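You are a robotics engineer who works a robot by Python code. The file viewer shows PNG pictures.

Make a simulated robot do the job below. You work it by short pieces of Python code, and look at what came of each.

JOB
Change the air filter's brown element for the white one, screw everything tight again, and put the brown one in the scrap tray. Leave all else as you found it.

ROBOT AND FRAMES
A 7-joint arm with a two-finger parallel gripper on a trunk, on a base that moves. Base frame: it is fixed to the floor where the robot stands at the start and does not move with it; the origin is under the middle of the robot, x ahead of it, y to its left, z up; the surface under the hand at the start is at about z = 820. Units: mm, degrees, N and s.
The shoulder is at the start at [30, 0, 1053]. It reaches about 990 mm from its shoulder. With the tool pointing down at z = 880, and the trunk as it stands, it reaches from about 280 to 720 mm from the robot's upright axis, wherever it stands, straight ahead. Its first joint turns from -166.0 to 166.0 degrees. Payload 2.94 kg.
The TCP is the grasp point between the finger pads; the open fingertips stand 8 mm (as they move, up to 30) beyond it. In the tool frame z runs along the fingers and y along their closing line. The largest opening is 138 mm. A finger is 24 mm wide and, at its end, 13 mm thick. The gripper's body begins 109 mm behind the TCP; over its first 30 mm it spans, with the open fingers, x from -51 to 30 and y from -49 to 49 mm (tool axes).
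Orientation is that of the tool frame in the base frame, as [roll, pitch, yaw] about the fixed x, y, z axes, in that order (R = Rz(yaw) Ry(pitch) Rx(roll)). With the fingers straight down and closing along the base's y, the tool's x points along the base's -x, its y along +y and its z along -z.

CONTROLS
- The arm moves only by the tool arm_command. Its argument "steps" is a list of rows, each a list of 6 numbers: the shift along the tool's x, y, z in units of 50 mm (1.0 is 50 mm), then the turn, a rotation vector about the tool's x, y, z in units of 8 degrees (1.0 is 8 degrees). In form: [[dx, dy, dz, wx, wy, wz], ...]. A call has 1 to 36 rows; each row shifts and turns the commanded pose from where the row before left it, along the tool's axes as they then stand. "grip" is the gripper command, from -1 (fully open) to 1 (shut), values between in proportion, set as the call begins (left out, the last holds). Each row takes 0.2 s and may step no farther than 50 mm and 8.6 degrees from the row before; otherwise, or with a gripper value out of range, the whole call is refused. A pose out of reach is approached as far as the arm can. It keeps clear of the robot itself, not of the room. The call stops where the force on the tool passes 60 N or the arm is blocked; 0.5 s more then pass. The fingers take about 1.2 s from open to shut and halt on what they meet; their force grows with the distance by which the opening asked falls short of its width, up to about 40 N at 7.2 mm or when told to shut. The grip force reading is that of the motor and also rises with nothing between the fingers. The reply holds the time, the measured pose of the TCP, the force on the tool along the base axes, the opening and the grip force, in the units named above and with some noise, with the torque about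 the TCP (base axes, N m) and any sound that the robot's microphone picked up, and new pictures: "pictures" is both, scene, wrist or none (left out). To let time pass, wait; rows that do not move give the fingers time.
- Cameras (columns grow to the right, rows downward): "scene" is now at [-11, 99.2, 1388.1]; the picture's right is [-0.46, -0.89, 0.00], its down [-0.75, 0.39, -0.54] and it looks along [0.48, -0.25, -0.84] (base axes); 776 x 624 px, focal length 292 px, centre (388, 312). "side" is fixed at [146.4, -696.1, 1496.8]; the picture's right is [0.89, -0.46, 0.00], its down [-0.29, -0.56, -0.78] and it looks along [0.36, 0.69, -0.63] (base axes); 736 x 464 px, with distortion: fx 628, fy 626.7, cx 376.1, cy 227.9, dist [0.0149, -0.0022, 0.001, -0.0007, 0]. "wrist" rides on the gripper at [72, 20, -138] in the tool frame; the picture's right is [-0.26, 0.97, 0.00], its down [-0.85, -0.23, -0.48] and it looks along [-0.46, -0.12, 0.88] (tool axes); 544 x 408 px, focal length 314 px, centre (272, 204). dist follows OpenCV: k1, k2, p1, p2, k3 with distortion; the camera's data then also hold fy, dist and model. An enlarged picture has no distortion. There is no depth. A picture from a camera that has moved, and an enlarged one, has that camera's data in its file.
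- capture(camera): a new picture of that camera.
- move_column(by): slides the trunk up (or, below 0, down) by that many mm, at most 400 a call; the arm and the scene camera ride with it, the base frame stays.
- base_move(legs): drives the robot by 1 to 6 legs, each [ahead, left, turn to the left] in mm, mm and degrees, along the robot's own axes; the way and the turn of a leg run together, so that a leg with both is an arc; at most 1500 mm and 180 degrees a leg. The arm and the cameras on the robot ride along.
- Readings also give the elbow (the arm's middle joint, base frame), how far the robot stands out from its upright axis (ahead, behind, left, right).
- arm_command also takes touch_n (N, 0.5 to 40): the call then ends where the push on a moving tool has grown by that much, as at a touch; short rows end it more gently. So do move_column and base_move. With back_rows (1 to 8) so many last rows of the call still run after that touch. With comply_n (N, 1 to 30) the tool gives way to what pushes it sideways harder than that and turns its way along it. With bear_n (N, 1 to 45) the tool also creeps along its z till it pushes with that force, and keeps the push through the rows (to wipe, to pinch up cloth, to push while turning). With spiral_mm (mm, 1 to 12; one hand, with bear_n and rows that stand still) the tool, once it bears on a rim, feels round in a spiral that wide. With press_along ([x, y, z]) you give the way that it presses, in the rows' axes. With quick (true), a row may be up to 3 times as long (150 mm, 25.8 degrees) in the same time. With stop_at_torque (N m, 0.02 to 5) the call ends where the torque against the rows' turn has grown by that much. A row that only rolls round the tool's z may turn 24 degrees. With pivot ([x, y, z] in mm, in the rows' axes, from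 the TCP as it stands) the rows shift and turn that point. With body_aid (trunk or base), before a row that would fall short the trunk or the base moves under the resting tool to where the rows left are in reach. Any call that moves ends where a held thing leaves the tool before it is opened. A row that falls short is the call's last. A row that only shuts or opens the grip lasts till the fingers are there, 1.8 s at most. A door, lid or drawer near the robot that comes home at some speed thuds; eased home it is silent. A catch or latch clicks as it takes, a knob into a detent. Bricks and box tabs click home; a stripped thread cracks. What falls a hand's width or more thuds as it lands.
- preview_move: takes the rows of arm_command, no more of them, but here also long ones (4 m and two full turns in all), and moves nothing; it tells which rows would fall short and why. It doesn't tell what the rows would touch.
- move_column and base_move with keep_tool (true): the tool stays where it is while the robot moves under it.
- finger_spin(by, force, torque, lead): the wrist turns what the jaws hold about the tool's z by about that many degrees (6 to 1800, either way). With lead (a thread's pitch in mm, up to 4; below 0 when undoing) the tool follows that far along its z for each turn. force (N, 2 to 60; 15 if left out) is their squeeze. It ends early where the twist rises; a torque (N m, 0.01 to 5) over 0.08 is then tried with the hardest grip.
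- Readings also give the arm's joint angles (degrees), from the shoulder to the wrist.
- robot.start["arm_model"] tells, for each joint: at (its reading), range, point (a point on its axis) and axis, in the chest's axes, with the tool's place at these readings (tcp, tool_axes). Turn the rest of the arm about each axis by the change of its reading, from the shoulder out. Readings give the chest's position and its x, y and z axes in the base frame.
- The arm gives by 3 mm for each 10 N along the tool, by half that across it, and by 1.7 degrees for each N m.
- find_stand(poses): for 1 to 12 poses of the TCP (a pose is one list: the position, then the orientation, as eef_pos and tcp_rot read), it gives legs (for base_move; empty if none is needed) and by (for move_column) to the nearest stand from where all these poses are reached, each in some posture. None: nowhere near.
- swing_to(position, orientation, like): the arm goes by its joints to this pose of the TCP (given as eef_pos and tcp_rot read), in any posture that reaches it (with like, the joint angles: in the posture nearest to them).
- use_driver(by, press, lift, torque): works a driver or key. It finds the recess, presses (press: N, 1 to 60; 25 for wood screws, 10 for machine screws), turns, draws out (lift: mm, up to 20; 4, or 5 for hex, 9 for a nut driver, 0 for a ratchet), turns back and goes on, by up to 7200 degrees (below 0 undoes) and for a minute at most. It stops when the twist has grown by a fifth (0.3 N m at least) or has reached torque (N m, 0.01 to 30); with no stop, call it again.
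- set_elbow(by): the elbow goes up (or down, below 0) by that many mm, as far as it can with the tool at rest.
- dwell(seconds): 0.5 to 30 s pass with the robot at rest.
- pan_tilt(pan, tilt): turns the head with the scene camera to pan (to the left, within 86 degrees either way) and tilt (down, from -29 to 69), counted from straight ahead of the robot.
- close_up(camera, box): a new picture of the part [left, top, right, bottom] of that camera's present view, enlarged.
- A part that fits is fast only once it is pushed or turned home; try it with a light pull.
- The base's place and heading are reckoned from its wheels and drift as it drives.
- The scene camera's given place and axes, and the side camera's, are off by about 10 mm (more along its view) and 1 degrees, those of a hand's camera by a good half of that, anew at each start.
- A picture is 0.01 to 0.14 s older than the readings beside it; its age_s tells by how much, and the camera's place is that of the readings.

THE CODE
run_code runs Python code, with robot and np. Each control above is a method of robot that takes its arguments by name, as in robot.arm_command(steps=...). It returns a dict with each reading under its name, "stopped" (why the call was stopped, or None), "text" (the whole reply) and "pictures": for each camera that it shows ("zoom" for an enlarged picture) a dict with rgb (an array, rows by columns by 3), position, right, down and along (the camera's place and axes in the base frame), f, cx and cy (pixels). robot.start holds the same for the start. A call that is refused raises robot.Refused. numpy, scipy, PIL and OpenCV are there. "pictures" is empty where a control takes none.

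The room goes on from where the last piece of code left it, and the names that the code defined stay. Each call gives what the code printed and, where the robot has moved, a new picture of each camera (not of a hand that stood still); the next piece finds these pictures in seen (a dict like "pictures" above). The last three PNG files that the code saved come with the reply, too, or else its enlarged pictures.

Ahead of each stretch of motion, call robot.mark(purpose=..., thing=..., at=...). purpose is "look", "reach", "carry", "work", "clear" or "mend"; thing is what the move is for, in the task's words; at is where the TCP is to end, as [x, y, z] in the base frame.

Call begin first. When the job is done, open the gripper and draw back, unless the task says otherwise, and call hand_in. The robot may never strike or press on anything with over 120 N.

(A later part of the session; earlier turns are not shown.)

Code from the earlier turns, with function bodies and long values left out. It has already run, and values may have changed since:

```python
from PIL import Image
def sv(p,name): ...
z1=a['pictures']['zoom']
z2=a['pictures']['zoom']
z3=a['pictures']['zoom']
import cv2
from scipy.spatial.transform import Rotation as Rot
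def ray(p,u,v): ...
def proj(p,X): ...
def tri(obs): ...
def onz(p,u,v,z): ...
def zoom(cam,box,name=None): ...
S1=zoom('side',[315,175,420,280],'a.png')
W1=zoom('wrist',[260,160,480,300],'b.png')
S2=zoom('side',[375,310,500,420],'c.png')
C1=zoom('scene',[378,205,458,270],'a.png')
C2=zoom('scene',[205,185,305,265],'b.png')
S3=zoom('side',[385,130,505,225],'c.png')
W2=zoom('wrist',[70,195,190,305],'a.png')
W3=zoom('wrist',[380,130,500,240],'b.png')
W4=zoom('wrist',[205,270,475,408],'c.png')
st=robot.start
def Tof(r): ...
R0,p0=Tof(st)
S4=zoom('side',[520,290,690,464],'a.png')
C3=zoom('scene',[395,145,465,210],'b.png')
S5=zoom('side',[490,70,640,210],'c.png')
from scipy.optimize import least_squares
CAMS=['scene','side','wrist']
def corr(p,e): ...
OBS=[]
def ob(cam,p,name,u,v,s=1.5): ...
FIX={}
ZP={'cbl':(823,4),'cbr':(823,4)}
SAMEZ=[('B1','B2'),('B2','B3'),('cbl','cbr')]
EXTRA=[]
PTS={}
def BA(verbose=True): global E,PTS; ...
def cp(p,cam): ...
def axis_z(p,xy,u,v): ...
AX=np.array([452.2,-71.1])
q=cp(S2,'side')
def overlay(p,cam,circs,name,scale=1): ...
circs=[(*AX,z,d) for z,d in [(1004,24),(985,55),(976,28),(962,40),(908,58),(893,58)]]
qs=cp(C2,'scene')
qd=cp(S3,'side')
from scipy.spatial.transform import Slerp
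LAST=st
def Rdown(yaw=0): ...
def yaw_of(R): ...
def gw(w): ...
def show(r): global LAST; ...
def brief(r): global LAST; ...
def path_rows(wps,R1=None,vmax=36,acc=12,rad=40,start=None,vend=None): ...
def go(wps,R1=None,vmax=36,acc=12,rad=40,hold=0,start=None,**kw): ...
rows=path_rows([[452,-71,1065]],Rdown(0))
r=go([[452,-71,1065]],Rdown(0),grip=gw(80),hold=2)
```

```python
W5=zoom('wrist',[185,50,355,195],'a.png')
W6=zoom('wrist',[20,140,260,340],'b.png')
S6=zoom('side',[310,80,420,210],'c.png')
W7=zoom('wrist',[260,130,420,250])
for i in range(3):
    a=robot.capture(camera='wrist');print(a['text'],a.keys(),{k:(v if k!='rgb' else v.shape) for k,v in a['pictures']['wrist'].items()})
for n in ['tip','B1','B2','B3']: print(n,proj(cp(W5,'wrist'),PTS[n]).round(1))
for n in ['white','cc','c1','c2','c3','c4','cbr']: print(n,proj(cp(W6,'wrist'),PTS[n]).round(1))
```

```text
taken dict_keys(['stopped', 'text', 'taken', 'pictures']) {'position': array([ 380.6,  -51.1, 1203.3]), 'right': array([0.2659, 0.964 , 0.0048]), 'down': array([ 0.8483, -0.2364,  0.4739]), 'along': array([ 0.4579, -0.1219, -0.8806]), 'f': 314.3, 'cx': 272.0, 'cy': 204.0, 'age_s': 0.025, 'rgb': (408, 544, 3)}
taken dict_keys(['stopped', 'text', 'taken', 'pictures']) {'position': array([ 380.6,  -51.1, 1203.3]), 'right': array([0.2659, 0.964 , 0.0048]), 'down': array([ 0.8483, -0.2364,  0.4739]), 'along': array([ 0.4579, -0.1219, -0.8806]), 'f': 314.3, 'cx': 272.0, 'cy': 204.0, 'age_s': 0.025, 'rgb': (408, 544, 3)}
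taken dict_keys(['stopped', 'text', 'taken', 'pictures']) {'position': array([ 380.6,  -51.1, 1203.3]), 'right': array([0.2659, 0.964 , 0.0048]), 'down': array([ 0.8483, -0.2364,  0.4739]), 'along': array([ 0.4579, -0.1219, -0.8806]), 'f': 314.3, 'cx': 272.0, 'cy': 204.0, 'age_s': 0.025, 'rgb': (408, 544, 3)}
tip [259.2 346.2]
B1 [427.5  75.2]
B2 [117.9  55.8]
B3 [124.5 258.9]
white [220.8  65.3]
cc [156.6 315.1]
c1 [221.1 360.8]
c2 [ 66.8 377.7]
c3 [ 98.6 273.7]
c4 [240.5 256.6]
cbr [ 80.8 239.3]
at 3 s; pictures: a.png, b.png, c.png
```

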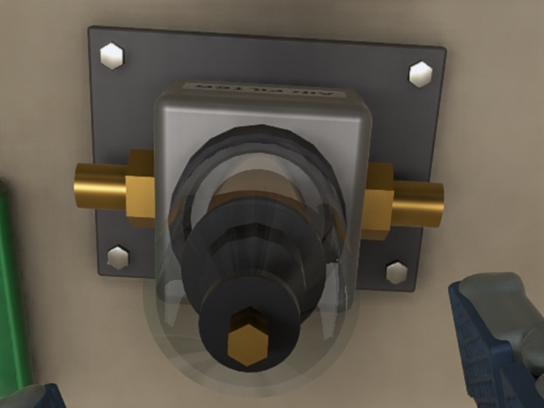

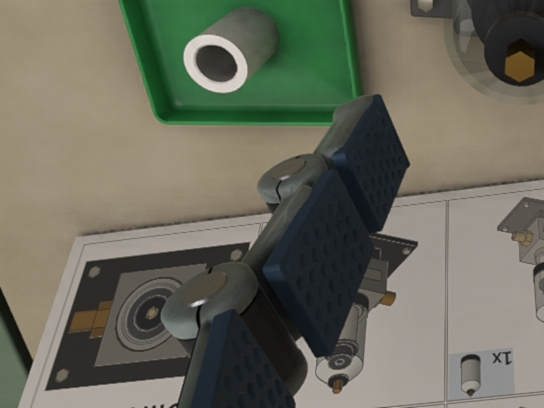

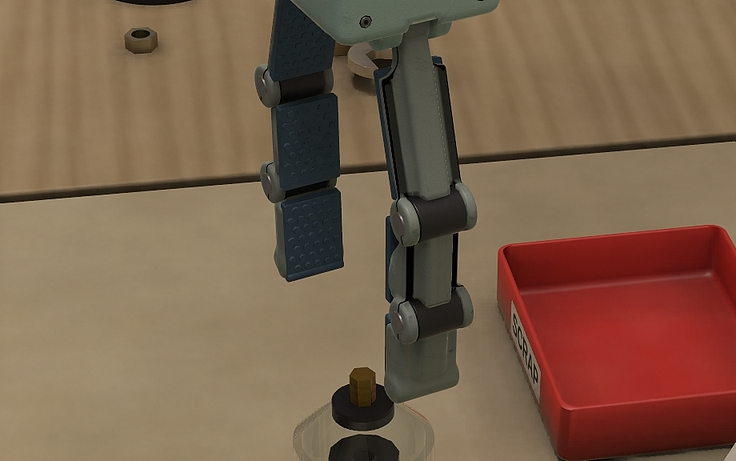

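```python
R1,p1=Tof(LAST)
print(R1.T@(W5['position']-p1),R1.T@W5['right'],R1.T@W5['down'],R1.T@W5['along'])
for n,uv in [('tip',(248,346)),('B1',(420.5,74)),('B2',(111.5,55.5)),('B3',(118,257.5))]: ob('wrist',W5,n,*uv)
for n,uv in [('white',(216,64)),('cc',(152,313)),('c2',(62,376)),('c3',(94,272)),('c4',(236,254)),('cbr',(77,237))]: ob('wrist',W6,n,*uv)
ob('wrist',W5,'B4',396.5,272);PTS['B4']=PTS['B1']+PTS['B3']-PTS['B2'];SAMEZ.append(('B3','B4'))
FG={'g1':(12,-40),'g2':(-12,-40),'g3':(12,40),'g4':(-12,40)}
for n,xy in FG.items(): PTS[n]=p1+R1@np.array([*xy,24])
ob('wrist',W6,'g1',380,95,2);ob('wrist',W6,'g2',409,164,2);ob('wrist',W5,'g3',448.5,285,3)
ob('side',S6,'g3',289,281,2.5);ob('side',S6,'g4',343,266,2.5)
def ex1(P,R=R1,p=p1):
    L={n:R.T@(P[n]-p) for n in FG};zm=np.mean([l[2] for l in L.values()])
    return np.concatenate([(L[n]-np.array([*FG[n],zm]))/0.3 for n in FG])
def ex2(P):
    c=(P['B1']+P['B2']+P['B3']+P['B4'])/4
    return (c-P['tip'])[:2]/0.3
EXTRA[:]=[ex1,ex2]
BA()
print([ (R1.T@(PTS[n]-p1)).round(1) for n in FG])
sv(W7,'a.png')
```

```text
[  73.6104591    19.47717312 -139.97167584] [-2.62524615e-01  9.64936596e-01 -2.05829370e-04] [-0.84829162 -0.23094516 -0.47659703] [-0.45985896 -0.12490583  0.87915678]
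scene [-2.56 -4.67 -6.78 -0.48  1.42  0.55]
side [-3.31  1.42  2.37  0.41  0.13  0.2 ]
wrist [ 3.53 -2.98  2.3   0.08 -0.2  -0.2 ]
B1 [432.5  -4.2 832.1] [0.6 0.6 1.1]
B2 [ 394.5 -117.4  832.1] [0.6 0.6 1.1]
B3 [ 470.2 -142.6  832.1] [0.7 0.6 1.1]
B4 [507.8 -29.4 832.1] [0.8 0.7 1.1]
c1 [ 632.9 -329.2  911.4] [1.1 1.  1.3]
c2 [ 620.4 -432.3  911.2] [1.1 1.2 1.3]
c3 [ 586.  -428.   851.3] [1.1 1.2 1.3]
c4 [ 598.6 -325.1  851.1] [1.  1.  1.3]
cbl [621.  -35.8 825.2] [1.3 0.9 1.3]
cbr [ 569.7 -449.7  825.3] [1.1 1.2 1.3]
cc [ 609.6 -378.8  881.2] [1.  1.1 1.3]
cel [ 706.8 -256.6 1025.5] [1.4 1.2 1.4]
cst [ 736.6 -125.5 1048.6] [1.5 1.1 1.4]
ctl [ 766.4  -54.1 1085.6] [1.6 1.2 1.4]
g1 [ 441.6 -110.1 1037.1] [0.3 0.3 0.9]
g2 [ 465.6 -110.2 1037. ] [0.3 0.3 0.9]
g3 [ 441.9  -30.  1037.4] [0.3 0.3 0.9]
g4 [ 465.9  -30.  1037.4] [0.3 0.3 0.9]
port [ 430.3 -135.8  875.6] [1.4 1.4 2.3]
tip [ 451.2  -73.5 1018. ] [0.5 0.4 1. ]
white [ 461.9 -253.9  874. ] [0.8 0.7 1. ]
rms 0.39729272894309214
  big wrist f1 [-6.8 -1.2]
  big wrist g2 [4.1 1.4]
[array([ 12.1, -40.2,  25.8]), array([-11.8, -40.2,  25.9]), array([12. , 39.9, 25.9]), array([-11.9,  40. ,  25.9])]
at 3 s; pictures: a.png
```

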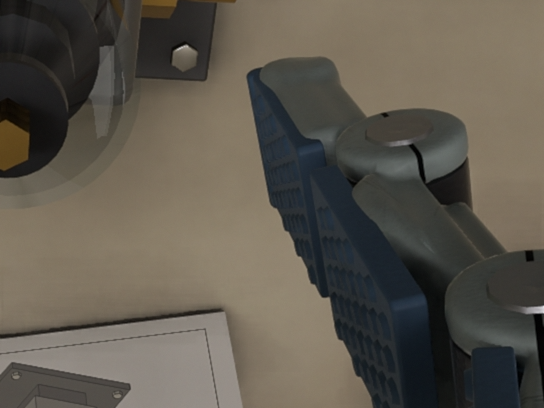

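```python
def Mof(p):
    M=np.array([p['right'],p['down'],p['along']],float).T
    U,_,Vt=np.linalg.svd(M);return U@Vt
MC=Rot.from_matrix([R0.T@Mof(W2),R1.T@Mof(W5)]).mean().as_matrix();TC=np.array([72.3,19.9,-138.5])
def toolpose(p):
    R=Mof(p)@MC.T;return R,p['position']-R@TC
def now():
    return toolpose(robot.capture(camera='wrist')['pictures']['wrist'])
def pnow():
    R,p=now();print('settled',p.round(1),Rot.from_matrix(R).as_euler('xyz',degrees=True).round(2),'yaw',round(yaw_of(R),1));return R,p
R1s,p1s=pnow()
EXTRA[0]=lambda P:ex1(P,R1s,p1s)
BA()
print([ (R1s.T@(PTS[n]-p1s)).round(1) for n in FG])
```

```text
settled [ 452.6  -70.7 1064.6] [ 1.7974e+02 -1.0000e-01  1.7977e+02] yaw -0.2
scene [-1.82 -5.12 -7.92 -0.53  1.39  0.54]
side [-4.16  0.92  1.48  0.4   0.14  0.22]
wrist [ 3.11 -3.05  1.65  0.11 -0.18 -0.2 ]
B1 [431.9  -4.3 832.7] [0.6 0.6 1.1]
B2 [ 393.8 -117.5  832.7] [0.6 0.6 1. ]
B3 [ 469.5 -142.7  832.7] [0.7 0.6 1.1]
B4 [507.2 -29.6 832.7] [0.8 0.7 1.1]
c1 [ 632.4 -329.2  911.8] [1.1 1.  1.3]
c2 [ 619.8 -432.4  911.6] [1.1 1.2 1.2]
c3 [ 585.4 -428.1  851.6] [1.1 1.2 1.3]
c4 [ 598.  -325.1  851.5] [1.  1.  1.3]
cbl [620.5 -35.8 825.6] [1.2 0.9 1.3]
cbr [ 569.1 -449.8  825.6] [1.1 1.2 1.3]
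cc [ 609.  -378.8  881.6] [1.  1.1 1.3]
cel [ 706.3 -256.6 1026. ] [1.4 1.1 1.3]
cst [ 736.  -125.5 1049.2] [1.5 1.1 1.4]
ctl [ 765.9  -54.2 1086.2] [1.6 1.2 1.4]
g1 [ 440.4 -110.6 1038.4] [0.3 0.3 0.9]
g2 [ 464.3 -110.7 1038.3] [0.3 0.3 0.9]
g3 [ 440.8  -30.5 1038.8] [0.3 0.3 0.9]
g4 [ 464.7  -30.6 1038.7] [0.3 0.3 0.9]
port [ 429.6 -136.   876.4] [1.4 1.4 2.2]
tip [ 450.5  -73.7 1018.8] [0.5 0.4 0.9]
white [ 461.3 -253.9  874.6] [0.8 0.7 1. ]
rms 0.27201953052261013
[array([ 12. , -40.1,  26. ]), array([-11.9, -40.1,  26.1]), array([11.9, 40. , 26. ]), array([-12. ,  40. ,  26.1])]
at 3 s; pictures: none, as the robot has not moved
```

```python
AX=np.array([450.5,-73.6])
def go(wps,R1=None,vmax=36,acc=12,rad=40,hold=0,start=None,**kw):
    rows=path_rows(wps,R1,vmax,acc,rad,start or now())+[[0]*6]*hold
    r=brief(robot.arm_command(steps=rows,**kw))
    if 'mean force' in r: print('mean',r['mean force'])
    pnow();return r
def grip(w,n=3,**kw):
    r=brief(robot.arm_command(steps=[[0]*6]*n,grip=gw(w),**kw))
    if 'mean force' in r: print('mean',r['mean force'])
    pnow();return r
robot.mark(purpose='reach',thing="air filter's bowl",at=[*AX,975])
r=go([[*AX,1030],[*AX,975]],Rdown(0),vmax=28,acc=10)
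r=grip(52)
S7=zoom('side',[310,130,420,280],'a.png')
```

```text
{'time': 4.6, 'eef_pos': [450.2, -76.1, 973.9], 'tcp_rot': [-179.6, 0.0, -179.6], 'contact_force': [0.3, -0.1, 0.5], 'wrist_torque': [0.0, -0.02, 0.03], 'gripper_width': 79.9, 'grasp_force': 0.0, 'stopped': None}
settled [449.8 -74.8 974.3] [-1.7963e+02  1.0000e-02 -1.7959e+02] yaw 0.4
{'time': 5.7, 'eef_pos': [450.7, -72.0, 972.8], 'tcp_rot': [-179.8, 0.0, -179.6], 'contact_force': [-0.2, 3.8, -0.6], 'wrist_torque': [0.1, 0.01, -0.01], 'gripper_width': 53.7, 'grasp_force': 6.8, 'stopped': None}
mean [-0.05, 2.56, 0.22]
settled [448.9 -71.6 975.1] [-1.7981e+02  7.0000e-02 -1.7960e+02] yaw 0.4
at 6 s; pictures: scene, wrist, side, a.png
```

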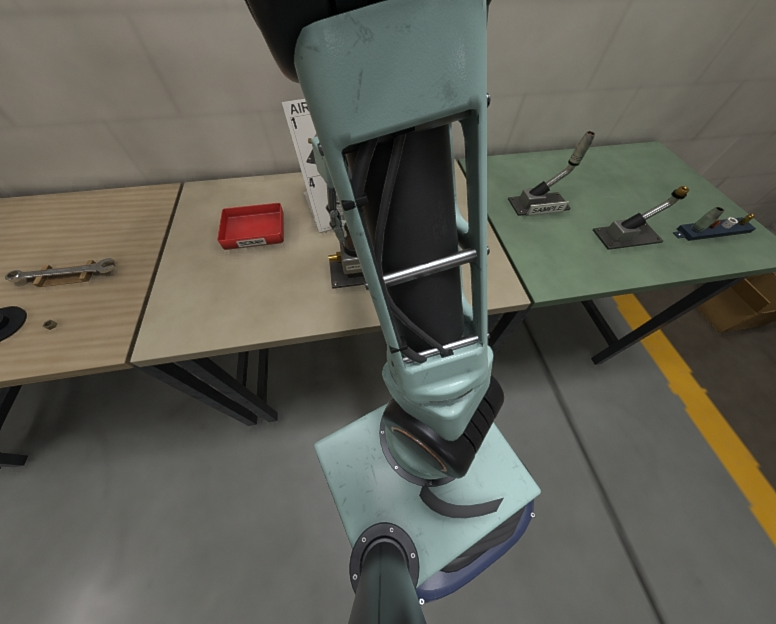

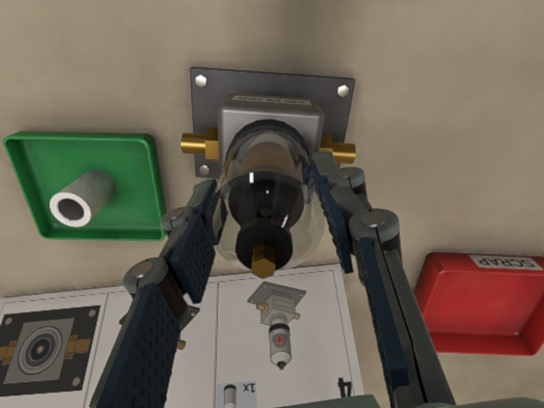

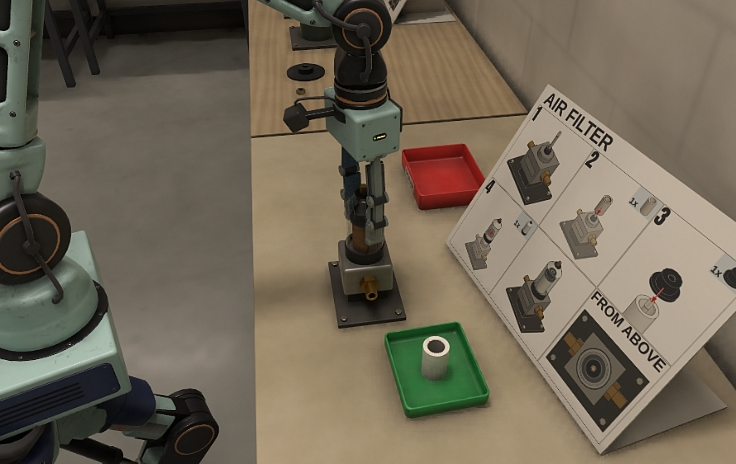

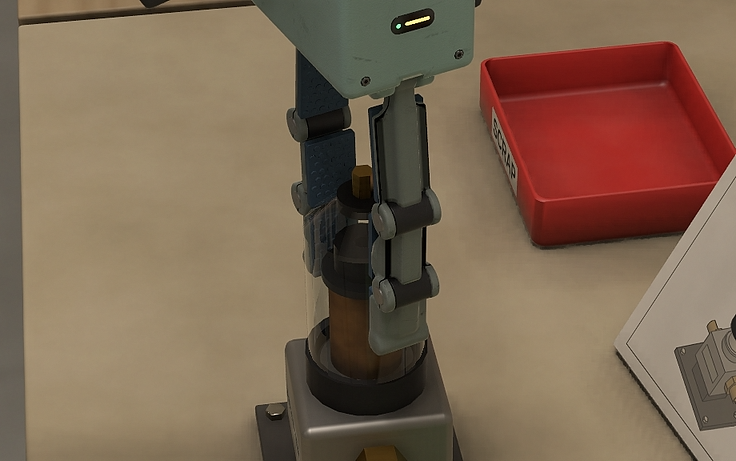

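```python
W8=zoom('wrist',[170,55,380,200],'a.png')
W9=zoom('wrist',[180,140,370,290],'b.png')
W10=zoom('wrist',[0,170,200,400],'c.png')
for n in ['B1','B2','B3']: print(n,proj(cp(W8,'wrist'),PTS[n]).round(1))
for n in ['tip','cbl']: print(n,proj(cp(W9,'wrist'),PTS[n]).round(1))
for n in ['white','cc','c1','c2','c3','c4','cbr']: print(n,proj(cp(W10,'wrist'),PTS[n]).round(1))
```

```text
B1 [444.5 113.7]
B2 [75.6 86.8]
B3 [ 85.7 317. ]
tip [228.3 361.7]
cbl [443.8 340.3]
white [123.7  72.8]
cc [ 70.4 319.1]
c1 [133.8 376.3]
c2 [-29.4 389.1]
c3 [ 14.4 268.8]
c4 [162.2 254.6]
cbr [  0.5 228.5]
at 6 s; pictures: a.png, b.png, c.png
```

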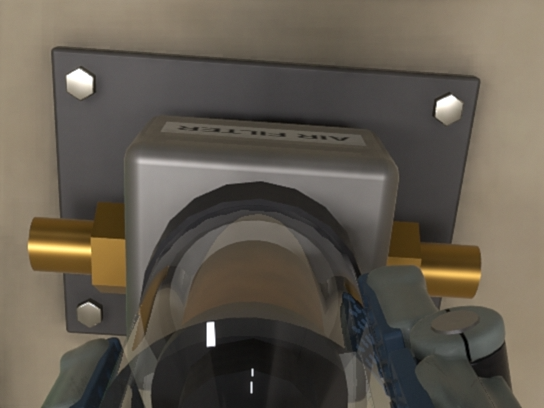

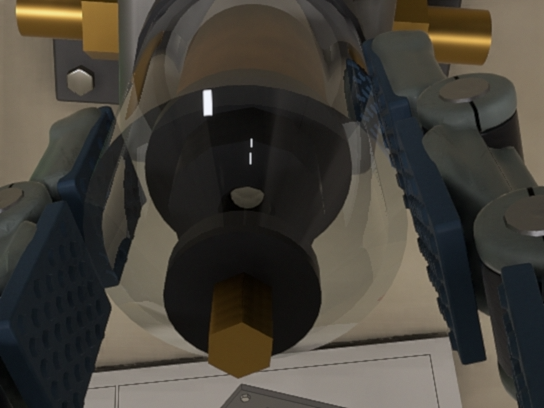

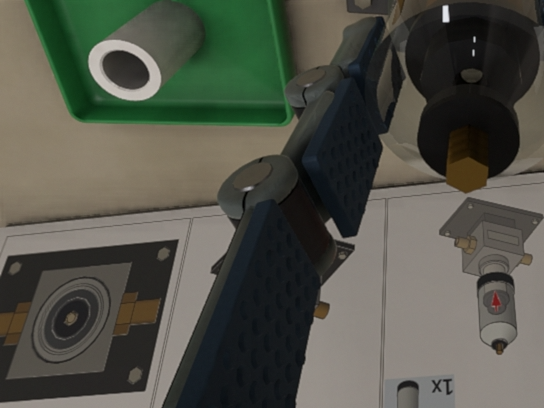

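```python
FIX={}
for n,P,X in [('f1',W2,(12,-69,8)),('f2',W2,(-12,-69,8)),('f3',W3,(12,69,8)),('f4',W3,(-12,69,8))]:
    R,p=toolpose(P);FIX[n]=p+R@np.array(X,float)
TOOLPTS={'f1','f2','f3','f4','g1','g2','g3','g4'}
def vid(p): return tuple(np.round(p['position'],1))
def vcorr(p,d):
    R,t=toolpose(p);dR=Rot.from_rotvec(np.radians(d[3:])).as_matrix()
    q=dict(p);q['position']=t+d[:3]+dR@(p['position']-t)
    for k in ('right','down','along'): q[k]=dR@p[k]
    return q
VC={}
def BA(verbose=True,shown=None):
    global E,PTS,VC
    names=sorted({o[2] for o in OBS if o[2] not in FIX})
    views=sorted({vid(o[1]) for o in OBS if o[0]=='wrist'})
    x0=[np.concatenate([E[c] for c in CAMS])]
    for n in names:
        x0.append(PTS[n] if n in PTS else tri([(o[1],o[3],o[4]) for o in OBS if o[2]==n])[0])
    for v in views: x0.append(VC.get(v,np.zeros(6)))
    x0=np.concatenate(x0);k0=18+3*len(names)
    def unpack(x):
        E={c:x[6*i:6*i+6] for i,c in enumerate(CAMS)}
        P={n:x[18+3*i:21+3*i] for i,n in enumerate(names)};P.update(FIX)
        V={v:x[k0+6*i:k0+6*i+6] for i,v in enumerate(views)};return E,P,V
    def f(x):
        E,P,V=unpack(x);r=[];cache={}
        for c,p,n,u,v,s in OBS:
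            key=(c,vid(p),p['cx'],p['cy'],n in TOOLPTS)
            if key not in cache:
                q=vcorr(p,V[vid(p)]) if (c=='wrist' and n not in TOOLPTS) else p
                cache[key]=corr(q,E[c])
            r+=list((proj(cache[key],P[n])-(u,v))/s)
        for c in CAMS:
            k=0.6 if c=='wrist' else 1
            r+=list(E[c]/(k*np.array([6,6,10,.7,.7,.7])))
        for v in views: r+=list(V[v]/np.array([.8,.8,.8,.2,.2,.2]))
        for n,(z,s) in ZP.items(): r.append((P[n][2]-z)/s)
        for a,b in SAMEZ: r.append((P[a][2]-P[b][2])/0.3)
        for g in EXTRA: r+=list(g(P))
        return np.array(r)
    s=least_squares(f,x0,loss='soft_l1',f_scale=2,max_nfev=12)
    E,P,VC=unpack(s.x);PTS={n:P[n] for n in names}
    sd=np.sqrt(np.diag(np.linalg.inv(s.jac.T@s.jac)))
    if verbose:
        for c in CAMS: print(c,E[c].round(2))
        for v in views: print(v,VC[v].round(2))
        for i,n in enumerate(names):
            if shown is None or n in shown: print(n,P[n].round(1),sd[18+3*i:21+3*i].round(1))
        r=f(s.x)
        print('rms',np.sqrt(np.mean(r[:2*len(OBS)]**2)))
        for i,o in enumerate(OBS):
            if np.abs(r[2*i:2*i+2]).max()>1.2: print('  big',o[0],o[2],(r[2*i:2*i+2]*o[5]).round(1))
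for n,uv in [('B1',(448.5,109)),('B2',(80.5,83)),('B3',(90,313))]: ob('wrist',W8,n,*uv)
for n,uv in [('tip',(240.5,349.5)),('cbl',(447,337))]: ob('wrist',W9,n,*uv)
for n,uv in [('white',(125,70)),('cc',(71,318)),('c1',(135,376)),('c3',(15,268)),('c4',(163,254))]: ob('wrist',W10,n,*uv)
import time;t=time.time()
BA(shown=['tip','white','B1','B2','B3','B4','cbl']);print(time.time()-t)
def cpw(p): return corr(vcorr(p,VC.get(vid(p),np.zeros(6))),E['wrist'])
R,p=toolpose(vcorr(W9,VC[vid(W9)]))
print('tool',p.round(1),Rot.from_matrix(R).as_euler('xyz',degrees=True).round(2),'axis in tool',(R.T@(np.array([*PTS['tip'][:2],960])-p)).round(2))
R,p=toolpose(W9)
for y in (-26.85,26.85): print(proj(cp(W9,'wrist'),p+R@np.array([12,y,29])))
```

```text
scene [-1.52 -3.87 -9.39 -0.54  1.32  0.42]
side [-2.57  0.84  0.05  0.39  0.02  0.15]
wrist [ 2.92 -2.85  1.53  0.18 -0.04 -0.27]
(np.float64(166.0), np.float64(-251.4), np.float64(1293.0)) [-0.04 -0.19  0.01 -0.06  0.01 -0.04]
(np.float64(376.3), np.float64(-51.7), np.float64(1113.4)) [ 0.84 -0.9   0.04  0.05  0.05  0.04]
(np.float64(380.6), np.float64(-51.1), np.float64(1203.3)) [-0.24  0.96 -0.07 -0.07 -0.02  0.06]
B1 [431.7  -3.  831.3] [0.8 0.9 1.5]
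B2 [ 393.9 -116.6  831.2] [0.7 0.7 1.5]
B3 [ 469.9 -141.6  831.2] [0.9 0.8 1.5]
B4 [507.3 -28.1 831.2] [1.1 1.  1.5]
cbl [621.  -34.  824.1] [1.5 1.1 1.7]
tip [ 450.6  -72.5 1017.9] [0.7 0.7 1. ]
white [ 461.8 -253.4  873.4] [1.  0.9 1.3]
rms 0.2556891903384822
0.7666594982147217
tool [449.7 -72.5 975.1] [-1.7986e+02  2.0000e-02 -1.7956e+02] axis in tool [-0.89 -0.03 15.1 ]
[110.29749951 104.58302932]
[361.20275646  41.64827922]
at 6 s; pictures: none, as the robot has not moved
```

```python
AX=np.array([450.6,-72.5])
SB0=zoom('side',[325,175,405,275])
robot.mark(purpose='work',thing="air filter's bowl",at=[*AX,977])
r=brief(robot.arm_command(steps=[[-0.8/50,0.4/50,0,0,0,0]]))
r=show(robot.finger_spin(by=-360,force=20,torque=2.0,lead=-2))
pnow()
SB1=zoom('side',[325,175,405,275])
Image.fromarray(np.hstack([SB0['rgb'][:,200:560],SB1['rgb'][:,200:560]])).resize((1440,922)).save('a.png')
```

```text
{'time': 6.1, 'eef_pos': [450.7, -72.1, 972.8], 'tcp_rot': [-179.8, -0.1, -179.6], 'contact_force': [-1.7, 4.3, 0.8], 'wrist_torque': [0.01, 0.02, -0.07], 'gripper_width': 53.7, 'grasp_force': 6.9, 'stopped': None}
time: 22.8
eef_pos: [451.5, -73.3, 978.3]
tcp_rot: [-179.5, 0.3, -179.6]
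contact_force: [0.2, -0.5, 0.5]
mean force: [0.03, 0.05, -2.26]
wrist_torque: [0.01, 0.04, -0.03]
gripper_width: 67.5
grasp_force: 0.1
joint angles: [-10.8, 12.6, -23.0, 109.1, 5.1, 59.0, -14.7]
elbow: [138.5, 4.1, 1398.8]
trunk travel left (down, up): [-274.0, 180.0]
robot x, y, heading: [4.0, -1.1, 0.2]
stands out: [501.0, 283.0, 283.0, 283.0]
chest position: [-0.2, 0.1, 1054.0]
chest axes: [[1.0, 0.0, 0.0], [0.0, 1.0, 0.0], [0.0, 0.0, 1.0]]
head pan, tilt: [-27.4, 57.3]
fingers rolled: -360.0
strokes: 4
settled [448.9 -72.6 978.3] [-179.29    0.26 -179.66] yaw 0.3
at 23 s; pictures: scene, wrist, side, a.png
```

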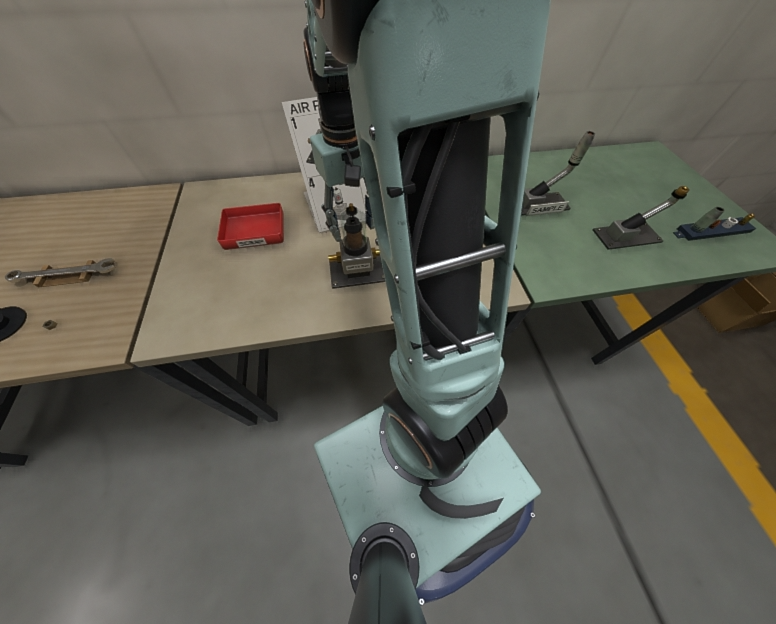

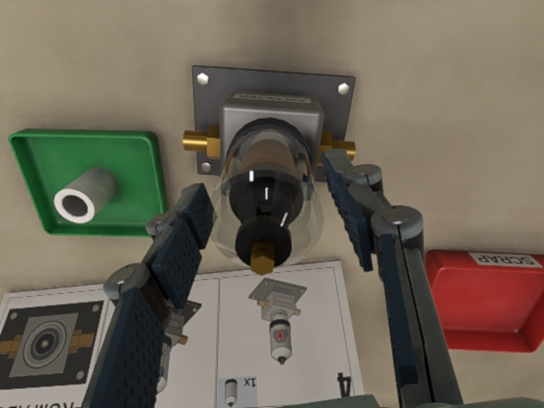

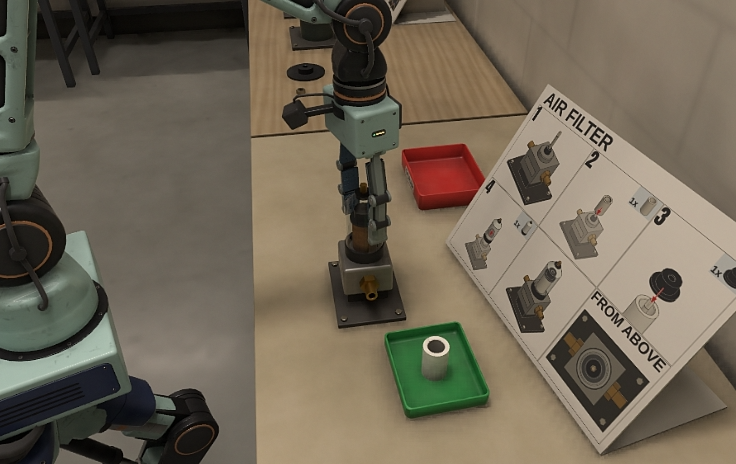

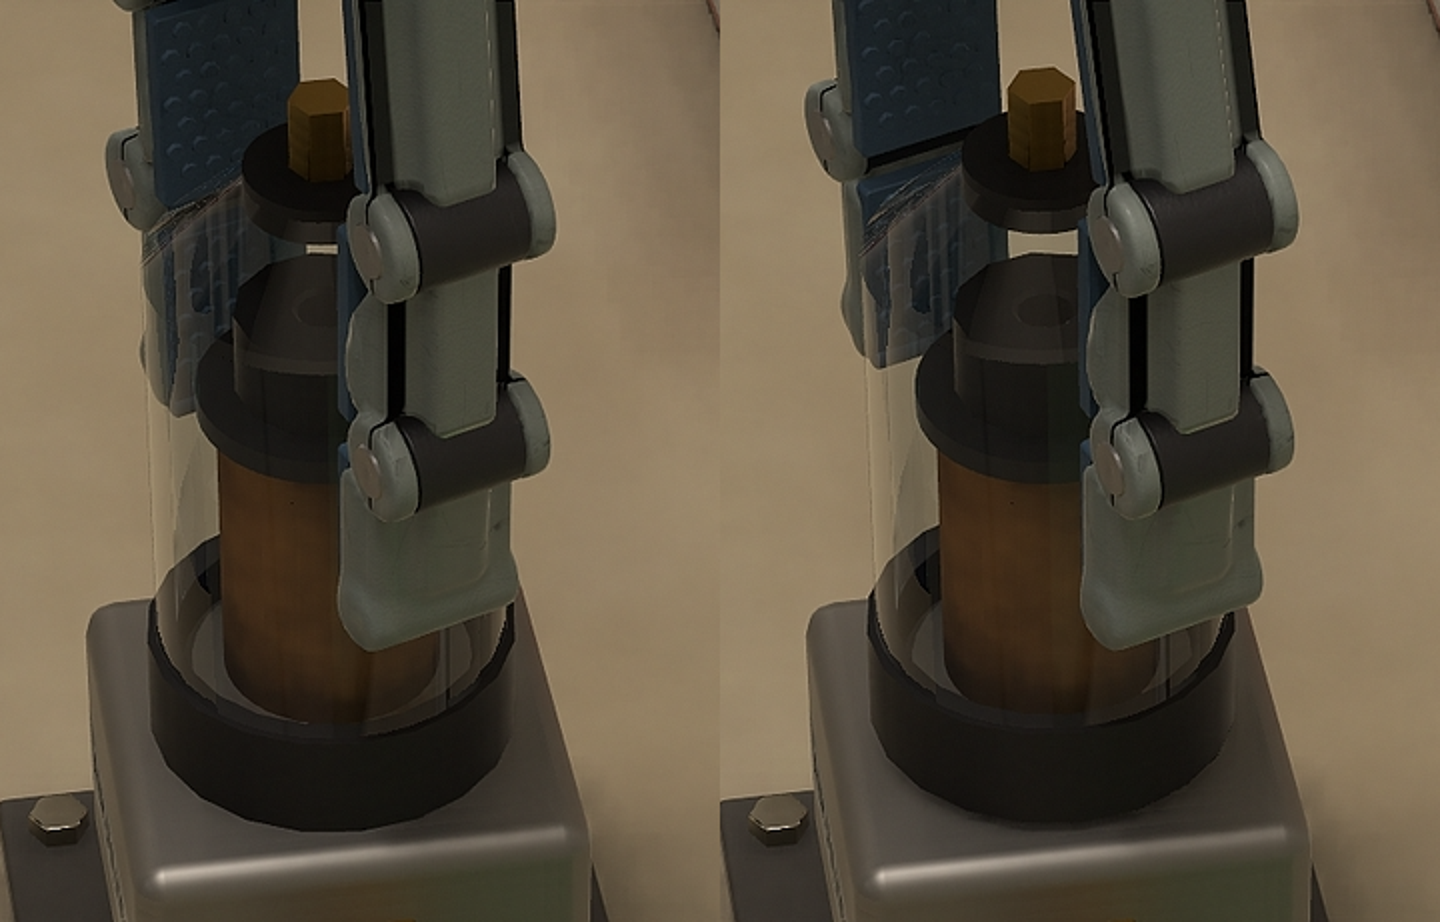

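```python
robot.mark(purpose='work',thing="air filter's bowl",at=[*AX,985])
r=show(robot.finger_spin(by=-1800,force=20,torque=2.0,lead=-2))
pnow()
SB2=zoom('side',[325,175,405,275])
def pair(a,b,name='a.png'): Image.fromarray(np.hstack([a['rgb'][:,200:560],b['rgb'][:,200:560]])).resize((1440,922),Image.BICUBIC).point(lambda v:255*(v/255)**0.75).save(name)
pair(SB0,SB2)
```

```text
time: 65.7
eef_pos: [450.6, -71.2, 986.1]
tcp_rot: [180.0, -0.4, -39.4]
contact_force: [0.4, 0.3, -0.7]
wrist_torque: [-0.01, 0.0, -0.01]
gripper_width: 53.3
grasp_force: 39.1
joint angles: [16.7, 11.2, 8.1, 108.1, -2.0, 60.5, -148.4]
elbow: [131.1, -23.8, 1400.8]
trunk travel left (down, up): [-273.0, 180.0]
robot x, y, heading: [4.0, -1.1, 0.2]
stands out: [514.0, 283.0, 283.0, 283.0]
chest position: [-0.2, 0.1, 1053.9]
chest axes: [[1.0, 0.0, -0.0001], [0.0, 1.0, 0.0], [0.0001, 0.0, 1.0]]
head pan, tilt: [-27.4, 57.3]
fingers rolled: -1040.0
strokes: 7
stopped: it has come off its thread and is still held
settled [451.3 -70.7 988.6] [-179.9    -0.47  -39.27] yaw 140.7
at 66 s; pictures: scene, wrist, side, a.png
```

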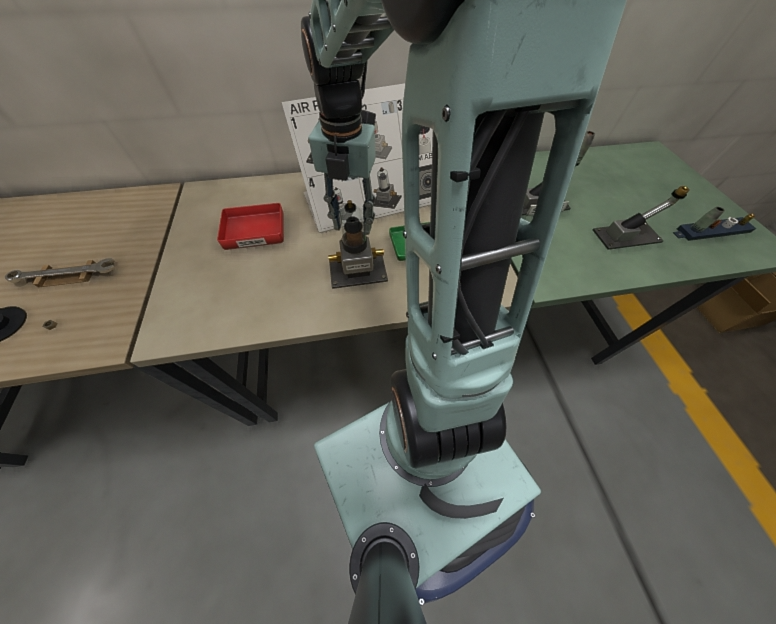

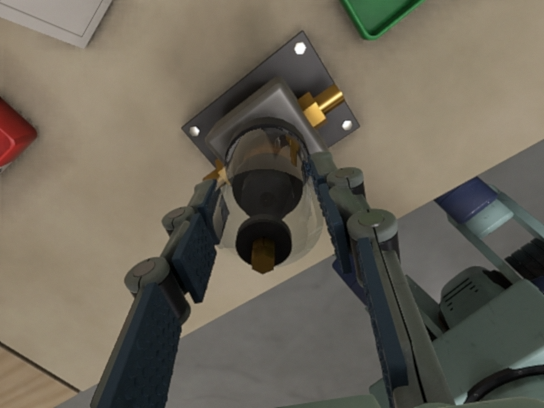

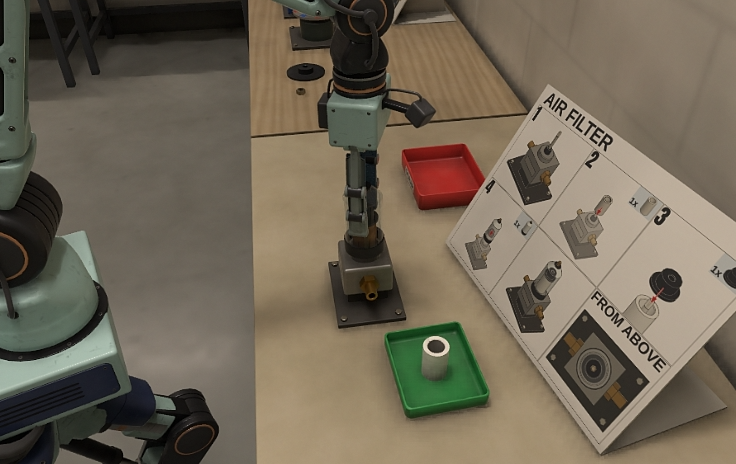

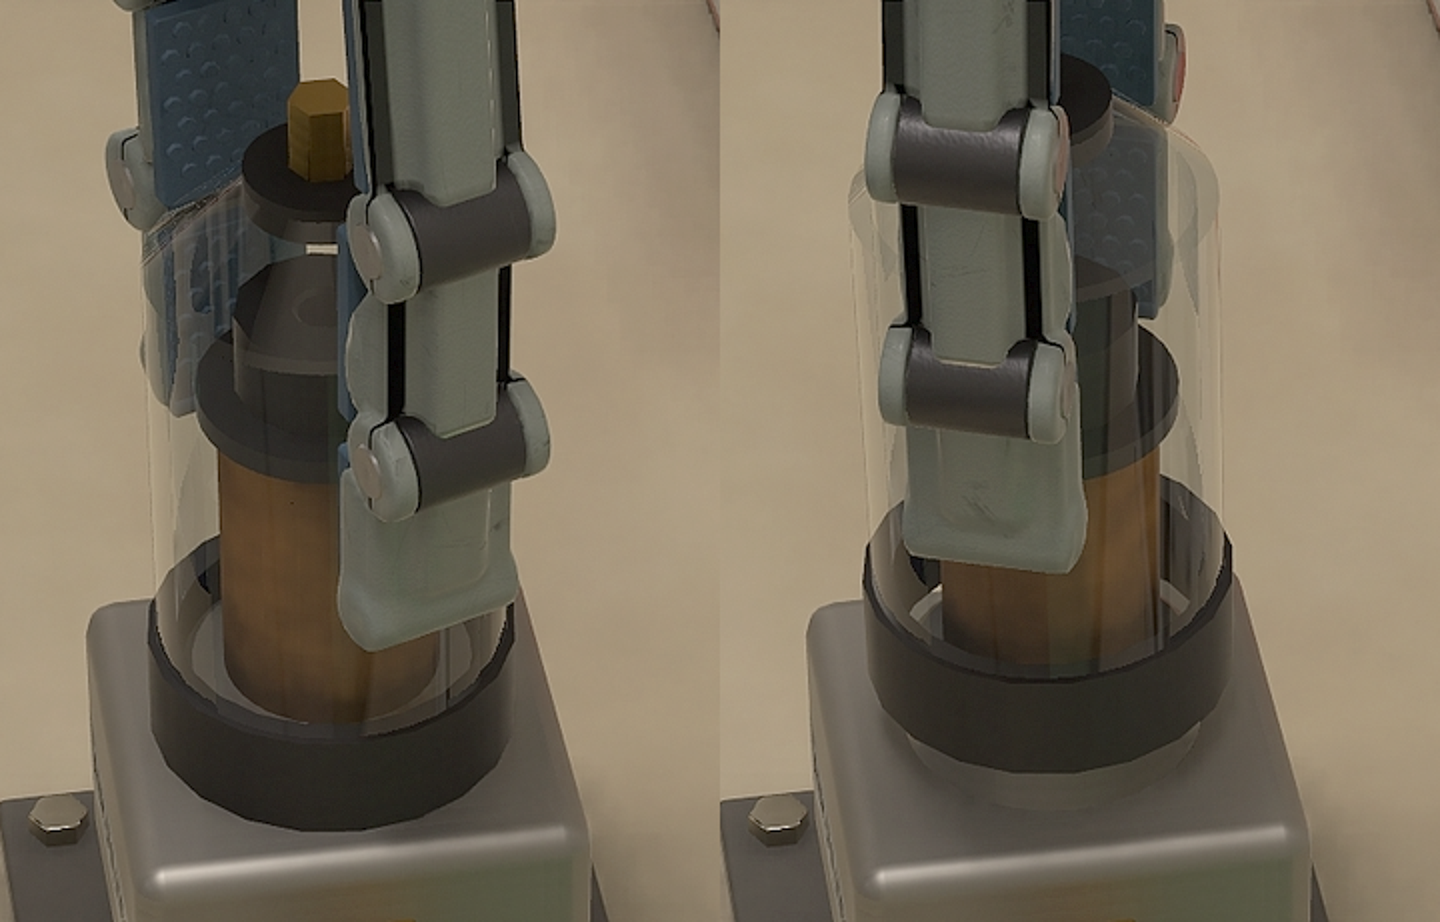

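```python
q=cp(st['pictures']['scene'],'scene')
print('table edge',onz(q,135,361,821),onz(q,525,303,821))
def now():
    Rc,pc=toolpose(robot.capture(camera='wrist')['pictures']['wrist']);Re,pe=Tof(LAST)
    return Rot.from_matrix([Rc,Re]).mean().as_matrix(),(pc+pe)/2
BOWL=np.array([460.,165.])
R,p=pnow()
robot.mark(purpose='carry',thing="air filter's bowl",at=[*BOWL,897])
r=go([[p[0]-0.3,p[1]-0.8,1100],[*BOWL,1075],[*BOWL,908]],Rdown(60),rad=40)
if not r['stopped']:
    r=go([[*BOWL,888]],Rdown(60),vmax=2.5,acc=3,touch_n=4)
zoom('side',[270,60,420,260],'a.png');
```

```text
table edge [443.2 443.2 821. ] [ 171.  -382.1  821. ]
settled [450.9 -70.9 987.4] [-179.95   -0.44  -39.33] yaw 140.7
{'time': 69.6, 'eef_pos': [458.4, 162.3, 906.3], 'tcp_rot': [-180.0, 0.0, -119.7], 'contact_force': [0.0, 0.5, -0.9], 'wrist_torque': [-0.01, 0.0, 0.0], 'gripper_width': 53.3, 'grasp_force': 38.2, 'stopped': None}
settled [458.7 163.2 907. ] [-1.7998e+02 -4.0000e-02 -1.1971e+02] yaw 60.3
{'time': 71.5, 'eef_pos': [459.9, 165.7, 895.9], 'tcp_rot': [179.9, 0.0, -120.2], 'contact_force': [0.8, -0.6, 0.3], 'wrist_torque': [0.04, -0.03, 0.0], 'gripper_width': 53.3, 'grasp_force': 37.9, 'stopped': "stopped in row 7: the force on the tool changed by as much as was asked; the commanded pose now lies on the row's line, as far along as the tool got"}
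settled [460.  166.1 896.4] [ 1.7999e+02  2.0000e-02 -1.2016e+02] yaw 59.8
at 72 s; pictures: scene, wrist, side, a.png
```

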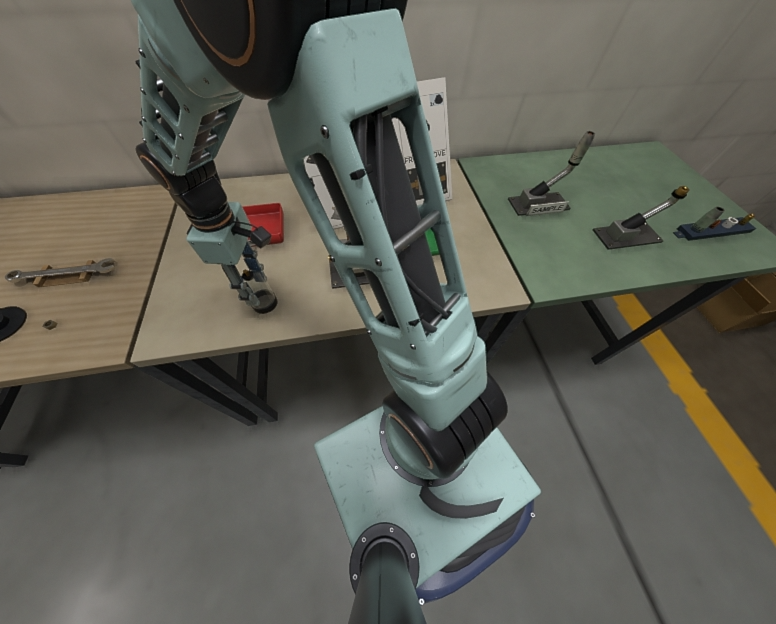

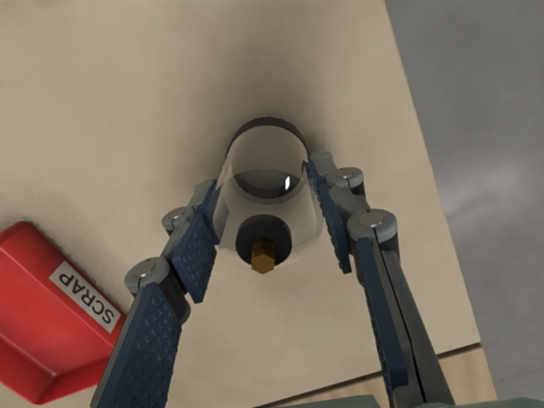

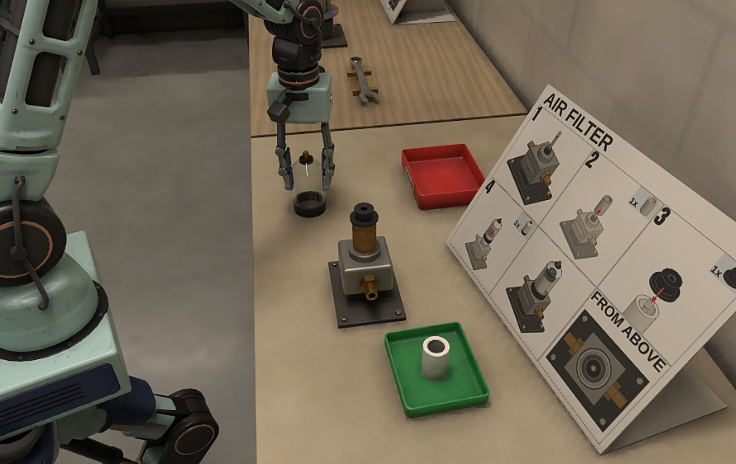

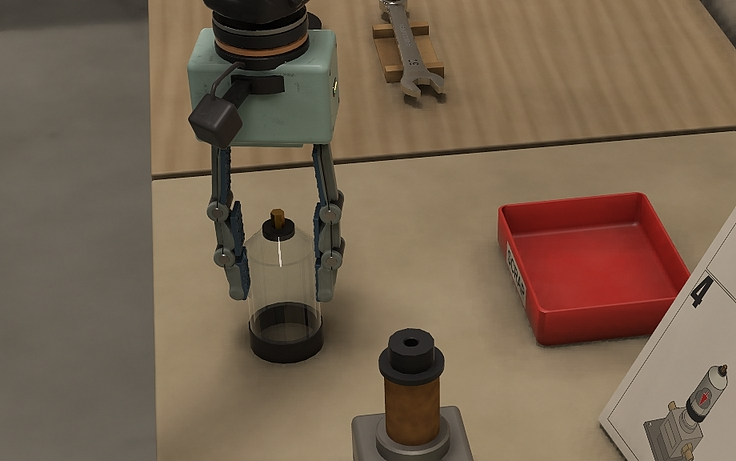

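```python
BOWLPOSE=now()
SK0=zoom('side',[325,190,405,265],'b.png')
WB=zoom('wrist',[180,100,370,290],'c.png')
overlay(SK0,'side',[(*AX,z,d) for z,d in [(979,28),(966,40),(962,40),(911,34),(911,46),(900,48)]],'a.png',2)
```

```text
at 72 s; pictures: b.png, c.png, a.png
```

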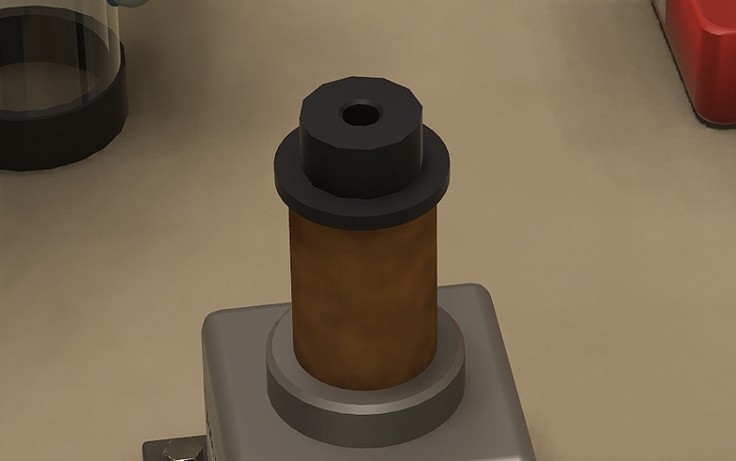

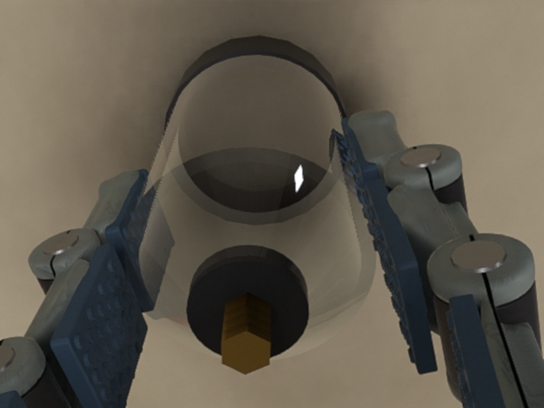

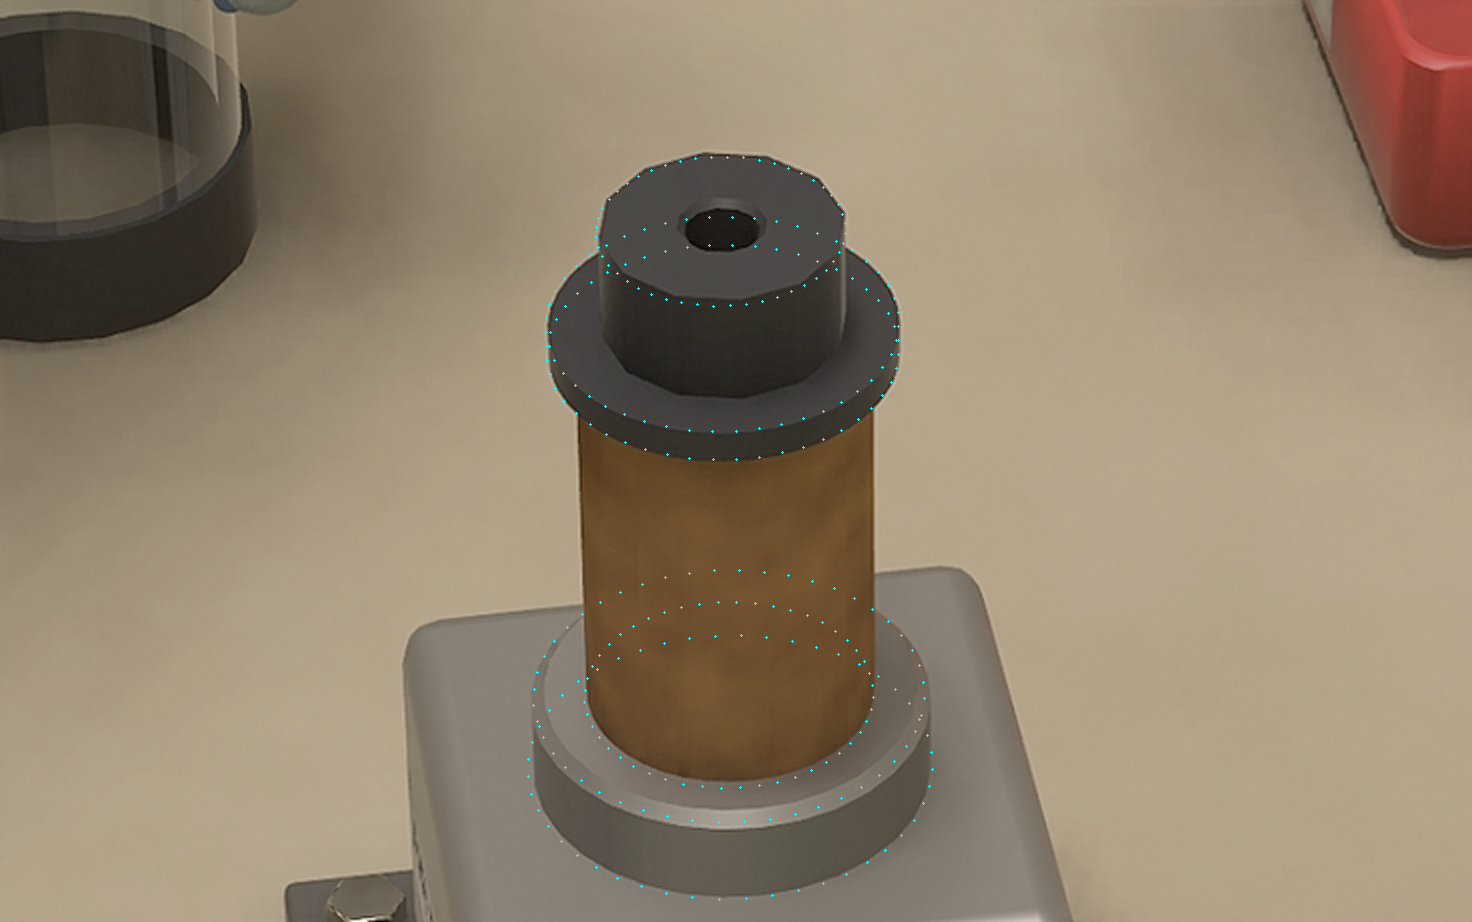

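```python
def toolray(P,u,v):
    R,p=toolpose(P);o,d=ray(cp(P,'wrist'),u,v);return R.T@(o-p),R.T@d
def ontool(P,u,v,k,val):
    o,d=toolray(P,u,v);return (o+d*(val-o[k])/d[k]).round(2)
print('53:',ontool(WB,146,170,0,12),ontool(WB,342,119,0,12))
print('80:',ontool(W6,380,95,0,12),ontool(W5,448.5,285,0,12))
print('138:',ontool(W2,288,69,0,12),ontool(W3,121,69,0,12))
print('bowl tip in tool',ontool(WB,246,352,2,75.5-118))
robot.mark(purpose='clear',thing="air filter's bowl",at=[*BOWL,1000])
r=grip(70,2)
robot.mark(purpose='reach',thing="knob nut on the element",at=[*AX,1022])
r=go([[*BOWL,1060],[*AX,1060],[*AX,1022]],Rdown(-20),rad=60,hold=1)
WK=zoom('wrist',[170,70,370,230],'a.png')
SK1=zoom('side',[310,130,420,265],'b.png')
CK=zoom('scene',[310,170,400,270],'c.png')
```

```text
53: [ 12.   -26.16  27.56] [12.   26.71 28.9 ]
80: [ 12.   -39.77  25.21] [12.   40.12 25.69]
138: [ 12.   -68.56   7.49] [12.   68.89  7.76]
bowl tip in tool [  1.02   0.14 -42.5 ]
{'time': 72.3, 'eef_pos': [459.9, 165.7, 895.9], 'tcp_rot': [179.9, -0.1, -120.2], 'contact_force': [-0.7, -0.6, 0.9], 'wrist_torque': [-0.01, -0.01, -0.01], 'gripper_width': 70.5, 'grasp_force': 0.1, 'stopped': None}
mean [0.05, 0.08, 0.07]
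settled [460.  166.1 896.4] [ 1.7999e+02 -3.0000e-02 -1.2016e+02] yaw 59.8
{'time': 75.5, 'eef_pos': [450.1, -73.5, 1022.2], 'tcp_rot': [179.7, -0.1, 159.9], 'contact_force': [0.5, -0.5, -0.1], 'wrist_torque': [-0.01, -0.01, 0.0], 'gripper_width': 70.5, 'grasp_force': 0.1, 'stopped': None}
settled [ 450.2  -73.3 1022.7] [ 1.7974e+02 -1.1000e-01  1.5994e+02] yaw -20.1
at 76 s; pictures: scene, wrist, side, a.png, b.png, c.png
```

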